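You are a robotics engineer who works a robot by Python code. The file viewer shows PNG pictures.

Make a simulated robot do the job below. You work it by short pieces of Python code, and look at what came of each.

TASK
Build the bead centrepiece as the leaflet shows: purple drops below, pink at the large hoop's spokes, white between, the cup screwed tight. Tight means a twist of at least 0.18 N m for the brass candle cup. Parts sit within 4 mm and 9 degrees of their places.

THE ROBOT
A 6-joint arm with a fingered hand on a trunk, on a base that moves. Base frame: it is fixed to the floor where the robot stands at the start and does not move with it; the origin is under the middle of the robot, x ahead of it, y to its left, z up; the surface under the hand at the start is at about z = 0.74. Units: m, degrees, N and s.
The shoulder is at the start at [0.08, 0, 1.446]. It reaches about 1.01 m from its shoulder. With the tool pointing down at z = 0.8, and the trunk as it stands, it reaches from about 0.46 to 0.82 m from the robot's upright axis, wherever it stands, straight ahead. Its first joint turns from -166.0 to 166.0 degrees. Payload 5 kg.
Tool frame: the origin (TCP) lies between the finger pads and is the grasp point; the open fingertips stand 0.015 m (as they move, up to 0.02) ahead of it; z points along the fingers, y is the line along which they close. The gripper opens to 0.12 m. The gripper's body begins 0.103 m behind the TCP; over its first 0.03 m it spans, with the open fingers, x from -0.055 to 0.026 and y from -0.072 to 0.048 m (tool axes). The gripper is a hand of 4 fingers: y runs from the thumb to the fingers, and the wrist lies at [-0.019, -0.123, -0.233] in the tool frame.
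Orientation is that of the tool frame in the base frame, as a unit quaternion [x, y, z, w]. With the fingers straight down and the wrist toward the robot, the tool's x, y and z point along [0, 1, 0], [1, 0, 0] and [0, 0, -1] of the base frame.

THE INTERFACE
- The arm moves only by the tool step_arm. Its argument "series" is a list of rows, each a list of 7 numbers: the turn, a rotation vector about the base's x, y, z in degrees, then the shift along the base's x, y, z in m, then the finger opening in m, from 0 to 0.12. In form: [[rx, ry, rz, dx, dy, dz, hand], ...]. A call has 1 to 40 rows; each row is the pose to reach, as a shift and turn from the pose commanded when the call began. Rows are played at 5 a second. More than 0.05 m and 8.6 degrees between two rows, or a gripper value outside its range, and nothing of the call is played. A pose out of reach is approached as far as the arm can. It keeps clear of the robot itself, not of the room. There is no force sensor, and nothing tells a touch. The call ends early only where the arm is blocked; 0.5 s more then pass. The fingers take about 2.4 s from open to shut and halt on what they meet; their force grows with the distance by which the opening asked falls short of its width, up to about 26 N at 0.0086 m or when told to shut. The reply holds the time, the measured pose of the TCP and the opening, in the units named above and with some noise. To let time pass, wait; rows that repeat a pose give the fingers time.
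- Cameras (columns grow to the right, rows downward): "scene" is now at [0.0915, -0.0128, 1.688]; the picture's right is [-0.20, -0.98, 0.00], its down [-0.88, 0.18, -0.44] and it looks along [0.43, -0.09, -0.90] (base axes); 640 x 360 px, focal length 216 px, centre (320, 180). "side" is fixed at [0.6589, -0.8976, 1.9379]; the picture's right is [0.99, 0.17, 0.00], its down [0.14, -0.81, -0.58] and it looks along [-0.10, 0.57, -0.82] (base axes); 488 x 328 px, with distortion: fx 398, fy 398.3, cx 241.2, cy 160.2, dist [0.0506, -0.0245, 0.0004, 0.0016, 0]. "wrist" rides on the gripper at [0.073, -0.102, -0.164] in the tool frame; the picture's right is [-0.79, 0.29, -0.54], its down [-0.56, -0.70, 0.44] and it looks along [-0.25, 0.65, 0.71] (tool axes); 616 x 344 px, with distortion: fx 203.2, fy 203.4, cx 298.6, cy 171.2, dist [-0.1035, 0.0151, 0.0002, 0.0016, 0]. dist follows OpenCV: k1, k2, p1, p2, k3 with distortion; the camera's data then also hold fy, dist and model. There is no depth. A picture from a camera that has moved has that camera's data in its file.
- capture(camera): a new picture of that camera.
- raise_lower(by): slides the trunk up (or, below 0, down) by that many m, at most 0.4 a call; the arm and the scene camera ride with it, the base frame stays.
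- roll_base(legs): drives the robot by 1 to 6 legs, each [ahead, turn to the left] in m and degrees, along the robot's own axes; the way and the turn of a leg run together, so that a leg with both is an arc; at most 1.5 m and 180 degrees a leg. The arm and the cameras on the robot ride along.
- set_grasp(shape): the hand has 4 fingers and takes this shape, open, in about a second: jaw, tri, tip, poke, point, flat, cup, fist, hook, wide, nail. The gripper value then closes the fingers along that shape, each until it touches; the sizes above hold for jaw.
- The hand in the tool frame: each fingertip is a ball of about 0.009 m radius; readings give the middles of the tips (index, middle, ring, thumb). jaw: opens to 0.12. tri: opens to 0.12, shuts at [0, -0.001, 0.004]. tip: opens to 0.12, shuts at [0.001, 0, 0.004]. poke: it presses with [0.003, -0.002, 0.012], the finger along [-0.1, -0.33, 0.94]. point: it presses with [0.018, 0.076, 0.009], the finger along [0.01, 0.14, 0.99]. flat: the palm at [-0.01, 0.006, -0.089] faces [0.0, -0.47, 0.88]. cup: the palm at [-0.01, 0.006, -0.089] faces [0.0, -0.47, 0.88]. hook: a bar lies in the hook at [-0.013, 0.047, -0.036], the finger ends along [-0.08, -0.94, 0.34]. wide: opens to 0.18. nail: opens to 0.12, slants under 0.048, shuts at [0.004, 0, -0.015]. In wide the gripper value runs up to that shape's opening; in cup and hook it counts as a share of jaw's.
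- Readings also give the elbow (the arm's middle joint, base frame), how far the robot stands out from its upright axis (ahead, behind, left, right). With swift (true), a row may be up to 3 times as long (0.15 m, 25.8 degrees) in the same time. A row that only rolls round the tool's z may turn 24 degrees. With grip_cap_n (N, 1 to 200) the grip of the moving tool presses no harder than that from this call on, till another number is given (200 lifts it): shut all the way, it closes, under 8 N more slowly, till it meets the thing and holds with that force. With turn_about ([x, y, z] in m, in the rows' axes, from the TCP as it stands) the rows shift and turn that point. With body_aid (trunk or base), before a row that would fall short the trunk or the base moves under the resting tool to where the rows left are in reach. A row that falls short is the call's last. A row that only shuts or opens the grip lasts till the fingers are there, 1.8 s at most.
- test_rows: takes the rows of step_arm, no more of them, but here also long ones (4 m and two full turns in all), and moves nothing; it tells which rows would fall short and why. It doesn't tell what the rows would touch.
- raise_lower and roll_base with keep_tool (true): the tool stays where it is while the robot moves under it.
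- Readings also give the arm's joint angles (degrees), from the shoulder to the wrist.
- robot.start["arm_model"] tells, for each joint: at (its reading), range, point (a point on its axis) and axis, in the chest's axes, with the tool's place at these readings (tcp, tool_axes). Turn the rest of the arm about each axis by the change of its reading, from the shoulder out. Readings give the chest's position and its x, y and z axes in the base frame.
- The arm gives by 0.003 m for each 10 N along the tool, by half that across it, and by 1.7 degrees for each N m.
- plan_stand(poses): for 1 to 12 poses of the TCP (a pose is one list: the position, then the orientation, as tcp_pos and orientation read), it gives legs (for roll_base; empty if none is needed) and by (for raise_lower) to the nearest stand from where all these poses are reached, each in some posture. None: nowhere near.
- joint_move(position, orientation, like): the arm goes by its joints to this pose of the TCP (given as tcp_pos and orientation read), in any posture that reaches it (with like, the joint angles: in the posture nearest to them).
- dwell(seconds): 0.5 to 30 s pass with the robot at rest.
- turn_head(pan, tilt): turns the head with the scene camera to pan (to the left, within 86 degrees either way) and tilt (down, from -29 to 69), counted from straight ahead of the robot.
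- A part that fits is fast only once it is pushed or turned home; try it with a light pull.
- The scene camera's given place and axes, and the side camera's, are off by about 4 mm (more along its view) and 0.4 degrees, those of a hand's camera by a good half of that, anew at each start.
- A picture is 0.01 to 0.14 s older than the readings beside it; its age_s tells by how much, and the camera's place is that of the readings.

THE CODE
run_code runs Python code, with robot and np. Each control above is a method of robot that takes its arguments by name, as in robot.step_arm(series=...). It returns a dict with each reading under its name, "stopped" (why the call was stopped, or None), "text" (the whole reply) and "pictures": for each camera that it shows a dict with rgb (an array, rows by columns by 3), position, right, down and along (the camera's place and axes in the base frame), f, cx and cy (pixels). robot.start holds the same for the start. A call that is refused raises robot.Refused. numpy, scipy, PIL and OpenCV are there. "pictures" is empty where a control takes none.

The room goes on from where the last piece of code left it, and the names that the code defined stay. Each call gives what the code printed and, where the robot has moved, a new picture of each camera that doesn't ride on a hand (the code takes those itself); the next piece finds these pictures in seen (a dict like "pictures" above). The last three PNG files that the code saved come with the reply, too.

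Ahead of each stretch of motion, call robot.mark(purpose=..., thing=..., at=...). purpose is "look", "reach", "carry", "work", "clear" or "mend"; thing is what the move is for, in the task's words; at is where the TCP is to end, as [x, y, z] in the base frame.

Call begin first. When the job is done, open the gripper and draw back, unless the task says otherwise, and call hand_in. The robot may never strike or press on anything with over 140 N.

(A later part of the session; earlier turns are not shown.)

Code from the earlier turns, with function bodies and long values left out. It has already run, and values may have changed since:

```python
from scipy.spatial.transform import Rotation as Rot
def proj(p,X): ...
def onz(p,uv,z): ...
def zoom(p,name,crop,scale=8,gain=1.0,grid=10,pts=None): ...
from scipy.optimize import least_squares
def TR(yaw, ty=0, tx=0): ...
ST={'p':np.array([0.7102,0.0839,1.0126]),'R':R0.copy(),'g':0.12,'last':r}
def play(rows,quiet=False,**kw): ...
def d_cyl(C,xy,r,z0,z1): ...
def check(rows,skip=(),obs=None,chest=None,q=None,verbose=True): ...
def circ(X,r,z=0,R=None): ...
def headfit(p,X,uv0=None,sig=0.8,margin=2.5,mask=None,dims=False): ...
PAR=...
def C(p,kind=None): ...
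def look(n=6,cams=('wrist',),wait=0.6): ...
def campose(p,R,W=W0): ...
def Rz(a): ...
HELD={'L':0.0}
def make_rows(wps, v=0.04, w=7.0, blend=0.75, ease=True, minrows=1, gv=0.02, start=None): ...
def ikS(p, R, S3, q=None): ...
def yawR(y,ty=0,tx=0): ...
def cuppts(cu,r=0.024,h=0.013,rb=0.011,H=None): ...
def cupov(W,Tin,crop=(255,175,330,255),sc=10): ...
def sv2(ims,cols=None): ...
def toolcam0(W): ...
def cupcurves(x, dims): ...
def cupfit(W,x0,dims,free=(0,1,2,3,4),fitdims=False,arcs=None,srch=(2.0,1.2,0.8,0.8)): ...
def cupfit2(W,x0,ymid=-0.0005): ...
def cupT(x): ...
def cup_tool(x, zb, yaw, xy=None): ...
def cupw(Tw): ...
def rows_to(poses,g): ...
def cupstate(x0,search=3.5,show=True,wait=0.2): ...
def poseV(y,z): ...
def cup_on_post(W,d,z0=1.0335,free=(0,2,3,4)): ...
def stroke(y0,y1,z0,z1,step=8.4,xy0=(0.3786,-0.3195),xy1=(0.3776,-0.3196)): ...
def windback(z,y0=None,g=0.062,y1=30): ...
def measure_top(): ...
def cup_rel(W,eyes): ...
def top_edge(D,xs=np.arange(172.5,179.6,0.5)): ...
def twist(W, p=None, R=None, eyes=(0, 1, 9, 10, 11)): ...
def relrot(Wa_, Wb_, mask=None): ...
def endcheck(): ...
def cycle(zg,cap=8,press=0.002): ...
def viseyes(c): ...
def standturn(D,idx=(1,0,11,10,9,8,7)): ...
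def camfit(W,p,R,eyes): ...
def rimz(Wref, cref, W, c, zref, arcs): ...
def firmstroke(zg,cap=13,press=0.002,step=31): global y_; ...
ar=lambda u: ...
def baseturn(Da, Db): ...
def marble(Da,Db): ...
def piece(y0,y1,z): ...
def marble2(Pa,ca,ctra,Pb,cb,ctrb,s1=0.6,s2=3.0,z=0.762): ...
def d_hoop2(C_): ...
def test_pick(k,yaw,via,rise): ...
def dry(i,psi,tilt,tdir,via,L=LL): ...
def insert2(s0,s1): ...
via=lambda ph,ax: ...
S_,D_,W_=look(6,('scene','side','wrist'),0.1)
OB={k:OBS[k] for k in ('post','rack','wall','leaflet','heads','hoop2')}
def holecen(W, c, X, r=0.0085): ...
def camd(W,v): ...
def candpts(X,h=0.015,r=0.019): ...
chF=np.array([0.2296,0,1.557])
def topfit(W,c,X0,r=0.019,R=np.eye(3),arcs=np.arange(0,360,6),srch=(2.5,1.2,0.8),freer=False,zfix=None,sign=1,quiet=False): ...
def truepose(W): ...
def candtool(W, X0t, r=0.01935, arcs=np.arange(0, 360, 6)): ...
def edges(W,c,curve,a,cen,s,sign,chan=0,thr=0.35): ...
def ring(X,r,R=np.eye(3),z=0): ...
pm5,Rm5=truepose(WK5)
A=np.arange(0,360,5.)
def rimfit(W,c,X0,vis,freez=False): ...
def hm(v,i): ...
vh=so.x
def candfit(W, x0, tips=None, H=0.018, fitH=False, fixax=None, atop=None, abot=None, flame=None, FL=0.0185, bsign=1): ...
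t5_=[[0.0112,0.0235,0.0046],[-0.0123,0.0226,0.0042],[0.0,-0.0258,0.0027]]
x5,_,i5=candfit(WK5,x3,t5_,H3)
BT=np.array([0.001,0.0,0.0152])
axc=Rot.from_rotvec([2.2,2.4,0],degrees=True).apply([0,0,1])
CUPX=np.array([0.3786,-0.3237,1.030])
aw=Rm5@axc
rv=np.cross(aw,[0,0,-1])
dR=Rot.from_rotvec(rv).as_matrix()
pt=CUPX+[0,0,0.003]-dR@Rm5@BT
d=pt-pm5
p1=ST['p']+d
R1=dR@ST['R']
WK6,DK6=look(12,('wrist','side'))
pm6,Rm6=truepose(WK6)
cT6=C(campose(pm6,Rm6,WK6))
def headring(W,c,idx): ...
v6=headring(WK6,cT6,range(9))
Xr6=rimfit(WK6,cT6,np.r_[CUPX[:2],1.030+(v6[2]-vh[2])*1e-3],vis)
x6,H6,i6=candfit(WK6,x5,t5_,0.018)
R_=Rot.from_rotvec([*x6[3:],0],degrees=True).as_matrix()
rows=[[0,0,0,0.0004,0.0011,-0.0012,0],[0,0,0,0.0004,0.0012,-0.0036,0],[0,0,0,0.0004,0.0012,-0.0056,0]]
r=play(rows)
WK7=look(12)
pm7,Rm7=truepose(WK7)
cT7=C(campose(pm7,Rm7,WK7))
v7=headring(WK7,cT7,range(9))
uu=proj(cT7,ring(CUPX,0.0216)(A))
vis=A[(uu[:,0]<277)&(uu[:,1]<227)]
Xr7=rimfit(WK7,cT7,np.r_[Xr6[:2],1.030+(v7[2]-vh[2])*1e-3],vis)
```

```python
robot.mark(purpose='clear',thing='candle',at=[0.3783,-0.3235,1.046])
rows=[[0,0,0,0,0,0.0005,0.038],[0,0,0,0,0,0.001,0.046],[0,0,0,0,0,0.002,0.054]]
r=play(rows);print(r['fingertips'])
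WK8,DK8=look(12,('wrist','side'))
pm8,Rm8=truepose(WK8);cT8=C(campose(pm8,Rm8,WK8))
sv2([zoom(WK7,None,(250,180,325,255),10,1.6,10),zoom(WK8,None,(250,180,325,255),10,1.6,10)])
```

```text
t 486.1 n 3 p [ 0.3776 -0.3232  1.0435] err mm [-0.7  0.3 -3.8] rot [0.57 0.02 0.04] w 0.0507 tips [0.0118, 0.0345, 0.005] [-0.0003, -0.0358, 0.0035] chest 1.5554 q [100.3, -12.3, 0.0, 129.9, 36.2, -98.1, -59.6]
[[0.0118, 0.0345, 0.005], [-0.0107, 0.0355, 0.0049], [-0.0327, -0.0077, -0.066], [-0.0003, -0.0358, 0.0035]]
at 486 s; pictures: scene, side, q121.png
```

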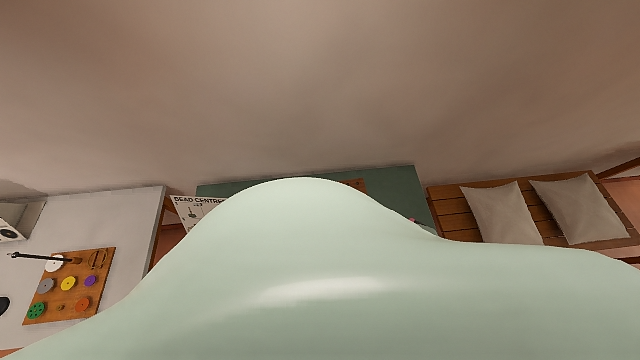

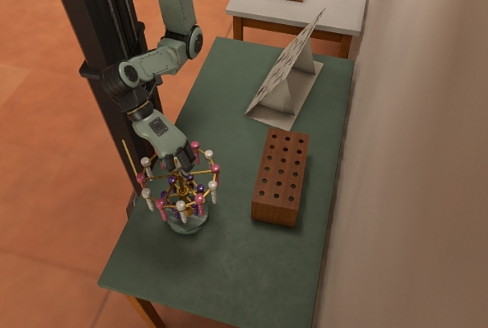

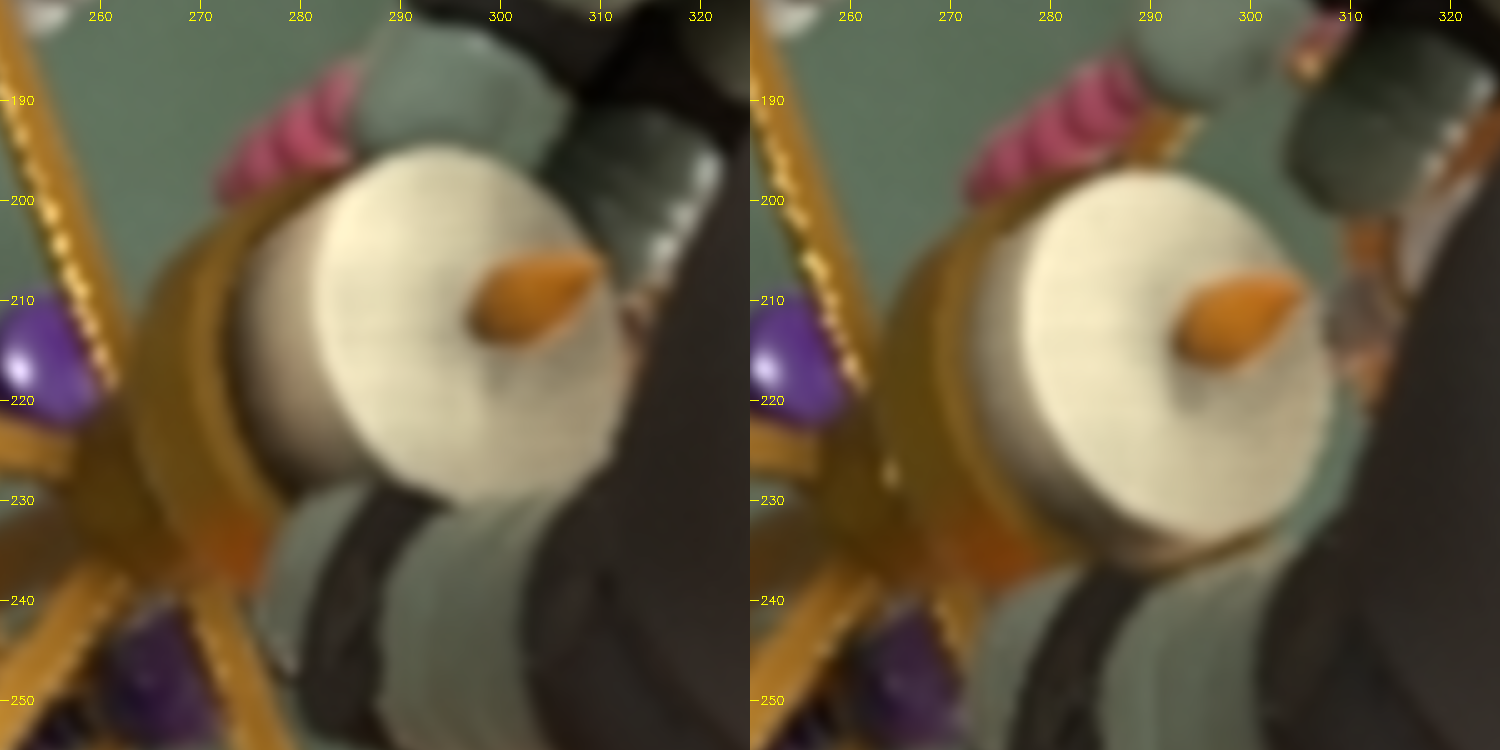

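```python
ct=toolcam0(WK8)
ax=Rm8.T@[0,0,-1];up8=np.array([np.degrees(-np.arcsin(ax[1])),np.degrees(np.arcsin(ax[0]))])
v8=headring(WK8,cT8,(0,1,2,3,4,5,8))
uu=proj(cT8,ring(CUPX,0.0216)(A));vis=A[(uu[:,0]<279)&(uu[:,1]<230)]
Xr8=rimfit(WK8,cT8,np.r_[Xr7[:2],1.030+(v8[2]-vh[2])*1e-3],vis)
Xt0=np.r_[Xr8[:2],Xr8[2]+0.008];X=Xt0.copy();lean=np.zeros(2)
for s in (2,1,0.8):
    R_=Rot.from_rotvec([*lean,0],degrees=True).as_matrix()
    uu=proj(cT8,ring(X,0.019,R_)(A));a,e,n=edges(WK8,cT8,ring(X,0.019,R_),A[~((uu[:,0]>302)&(uu[:,1]>204)&(uu[:,1]<214))],X,s,1,chan=(0.3,0.5,0.2))
    def res(v):
        R_=Rot.from_rotvec([*(lean+v[3:]),0],degrees=True).as_matrix();Y=X+v[:3]*1e-3
        return np.r_[(((proj(cT8,ring(Y,0.019,R_)(a))-e)*n).sum(1)+0.2)/0.25,(proj(cT8,Y+R_[:,2]*0.02)[0]-[305.6,209.0])/0.4]
    so=least_squares(res,np.zeros(5),loss='soft_l1');X=X+so.x[:3]*1e-3;lean=lean+so.x[3:]
print('top',X.round(4),'lean',lean.round(1),'over the rim',((X-Xr8)*1000).round(1),np.sqrt(np.diag(np.linalg.inv(so.jac.T@so.jac))).round(1))
for z in (0.006,0.007,0.008,0.009,0.010): print(z,((onz(cT8,proj(cT8,X)[0],Xr8[2]+z)[0]-Xr8)*1000).round(1))
```

```text
[0, 1, 2, 3, 4, 5, 8] [-0.81 -0.01 -0.49 -0.07] [-0.2  0.1  0.5 -0.4  0.2 -0.4 -0.4  0.8  0.9  0.2 -0.8 -0.1 -0.1 -0.1] [0.27 0.38 0.66 0.17]
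rim [ 0.3795 -0.3225  1.031 ] half width 0.00125 [17, 13] rms 0.22
top [ 0.3796 -0.3239  1.0392] lean [0.3 0.5] over the rim [ 0.1 -1.4  8.2] [0.2 0.4 0.6 0.5 0.4]
0.006 [ 0.9 -3.1  6. ]
0.007 [ 0.6 -2.3  7. ]
0.008 [ 0.2 -1.6  8. ]
0.009 [-0.1 -0.8  9. ]
0.01 [-0.4 -0.  10. ]
at 486 s; pictures: none, as the robot has not moved
```

```python
HELD['pts']=[]
OB2=dict(OB);OB2['flame']=lambda C_:np.minimum(d_cyl(C_,Xr8[:2],0.019,1.02,1.04),d_cyl(C_,Xr8[:2],0.005,1.02,1.061))
pE=np.array([0.53,-0.16,1.17])
robot.mark(purpose='clear',thing='candle',at=[float(v) for v in pE])
wps=[(ST['p']+[0,0,0.065],ST['R'],0.08,0.022),(pE,TR(-12,0,0),0.10,0.035)]
rows=make_rows(wps,blend=1.2);w_,b_=check(rows,obs=OB2,chest=chF)
tx_=robot.test_rows(series=rows)['text'];print(tx_[:100])
if tx_.startswith('every row') and min(v[0] for v in b_.values())>3:
    r=play(rows)
    WE,DE,SE=look(10,('wrist','side','scene'))
    sv2([zoom(WE,None,(0,0,616,344),2.5,1.3,grid=50)])
    sv2([zoom(DE,None,(120,125,240,240),7,1.2,grid=20),zoom(D_,None,(120,125,240,240),7,1.2,grid=20)])
    sv2([zoom(DE,None,(0,0,488,328),3,grid=50)])
```

```text
rows 12 ik 47.59 {'post': (14, 'thumbtip', 0), 'rack': (239, 'indextip', 0), 'wall': (235, 'index', 11), 'leaflet': (284, 'elbow', 0), 'heads': (66, 'indextip', 0), 'hoop2': (56, 'thumbtip', 0), 'flame': (12, 'thumbtip', 0)} qmin [  61.  -12.  131.   33. -114.  -59.] qmax [101.  -8. 147.  38. -99. -30.]
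would fall short: row 7, 8, 9, 10, 11, 12 (row 7: joint 3 at its end (1 is at the shoulder); short b
at 486 s; pictures: scene, side
```

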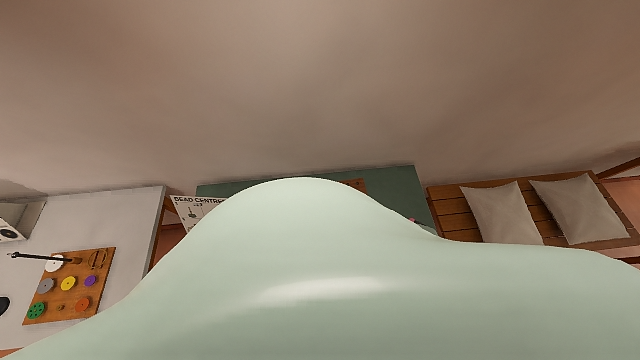

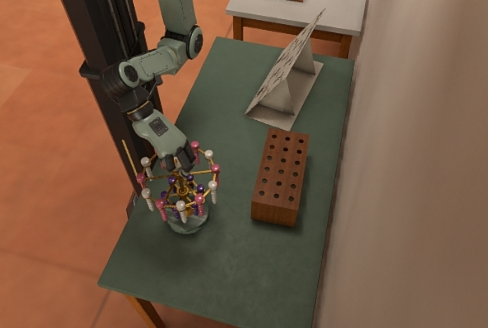

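```python
pE=np.array([0.63,-0.21,1.12])
wps=[(ST['p']+[0,0,0.058],ST['R'],0.08,0.022),(pE,TR(12,-2,0),0.10,0.038)]
rows=make_rows(wps,blend=1.0);w_,b_=check(rows,obs=OB2,chest=chF)
tx_=robot.test_rows(series=rows)['text'];print(tx_[:100])
if tx_.startswith('every row') and min(v[0] for v in b_.values())>8:
    robot.mark(purpose='clear',thing='candle',at=[float(v) for v in pE])
    r=play(rows)
    WE,DE,SE=look(10,('wrist','side','scene'))
    sv2([zoom(WE,None,(0,0,616,344),2.5,1.3,grid=50)])
    sv2([zoom(DE,None,(120,125,240,240),7,1.2,grid=20),zoom(D_,None,(120,125,240,240),7,1.2,grid=20)])
    sv2([zoom(DE,None,(0,0,488,328),3,grid=50)])
```

```text
rows 12 ik 0.0 {'post': (15, 'thumbtip', 0), 'rack': (227, 'indextip', 7), 'wall': (149, 'index', 11), 'leaflet': (285, 'elbow', 0), 'heads': (66, 'indextip', 0), 'hoop2': (57, 'thumbtip', 0), 'flame': (13, 'thumbtip', 0)} qmin [  51.  -12.  131.   33. -109.  -59.] qmax [101.   1. 139.  37. -99. -45.]
every row is in reach
fingertips at the last pose, as now bent (base frame): [[0.662, -0.191, 1.112]
t 488.9 n 12 p [ 0.6305 -0.209   1.1182] err mm [ 0.5  1.  -1.8] rot [0.72 0.53 0.08] w 0.1027 tips [0.0109, 0.0601, 0.0046] [0.001, -0.0599, 0.0041] chest 1.5554 q [50.1, 1.1, 0.0, 131.5, 33.3, -109.1, -44.9]
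at 489 s; pictures: scene, side, q122.png, q123.png, q124.png
```

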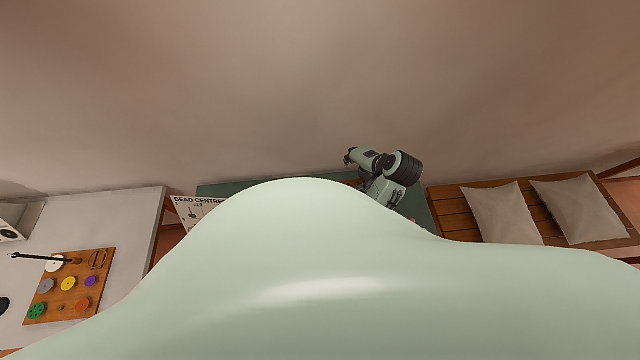

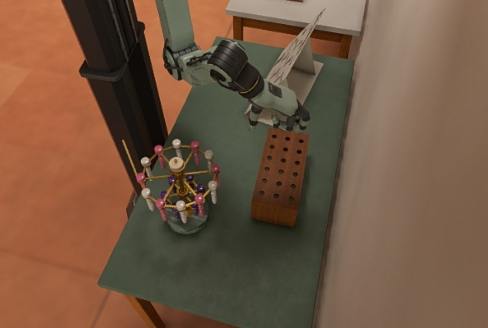

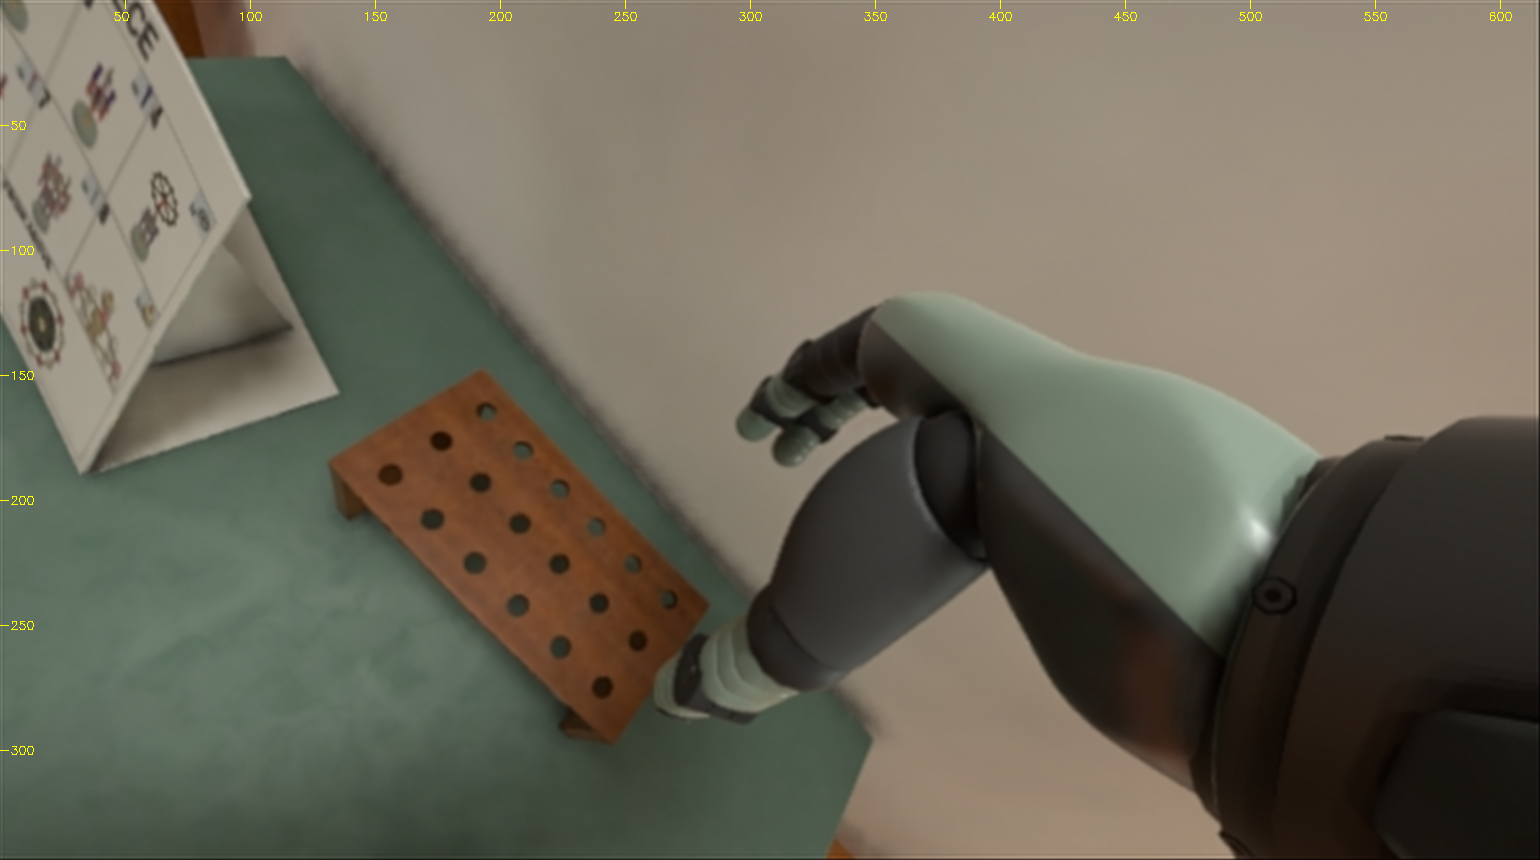

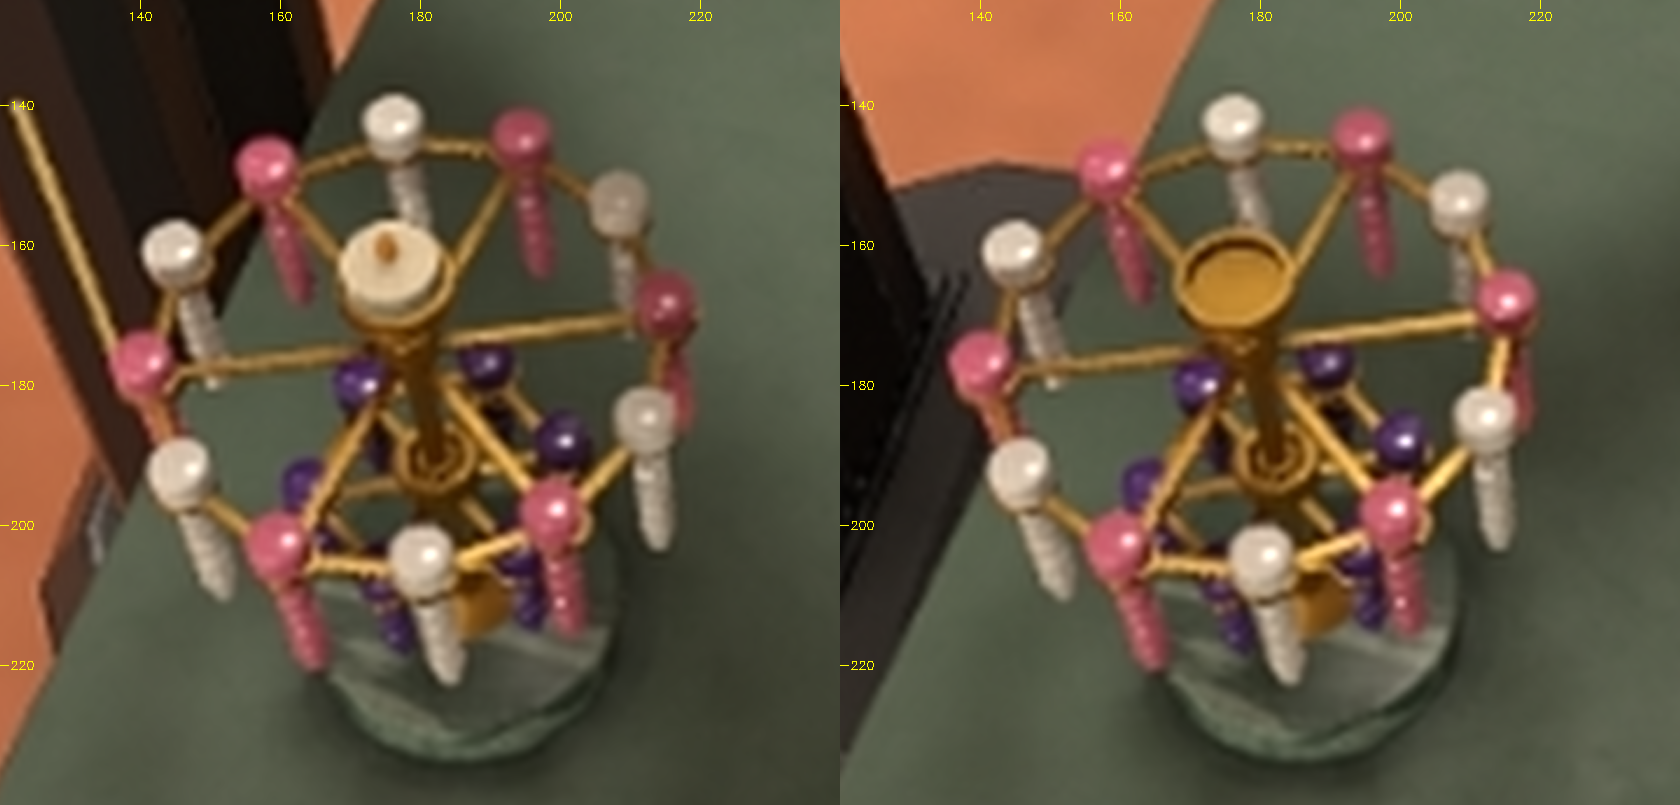

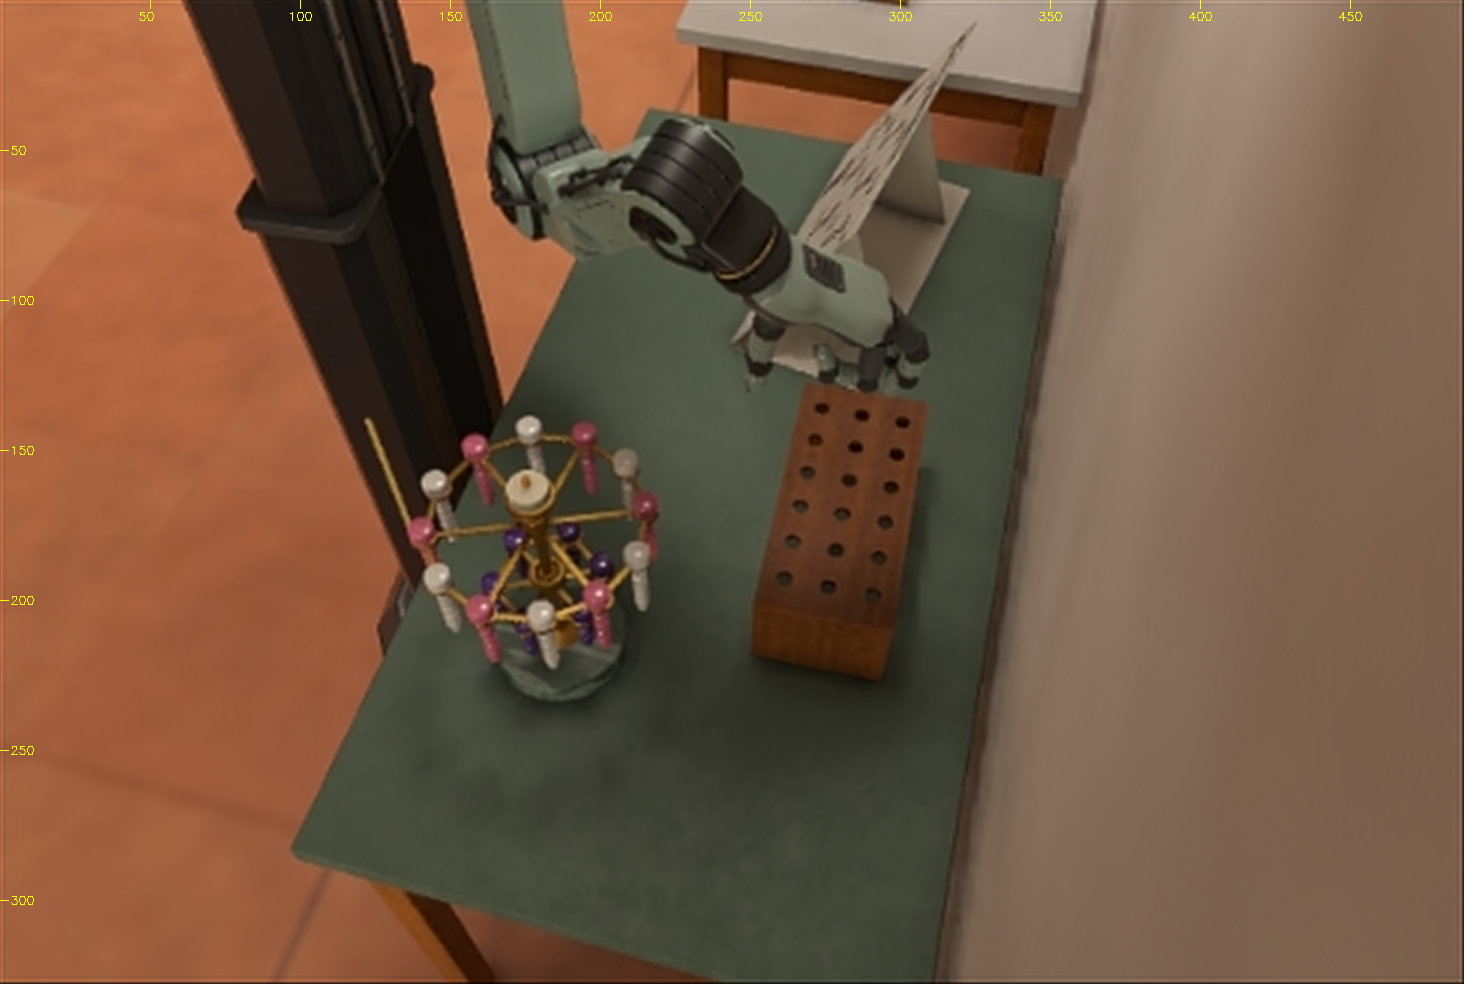

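Request:
hand_in()

```text
Handed in.
```

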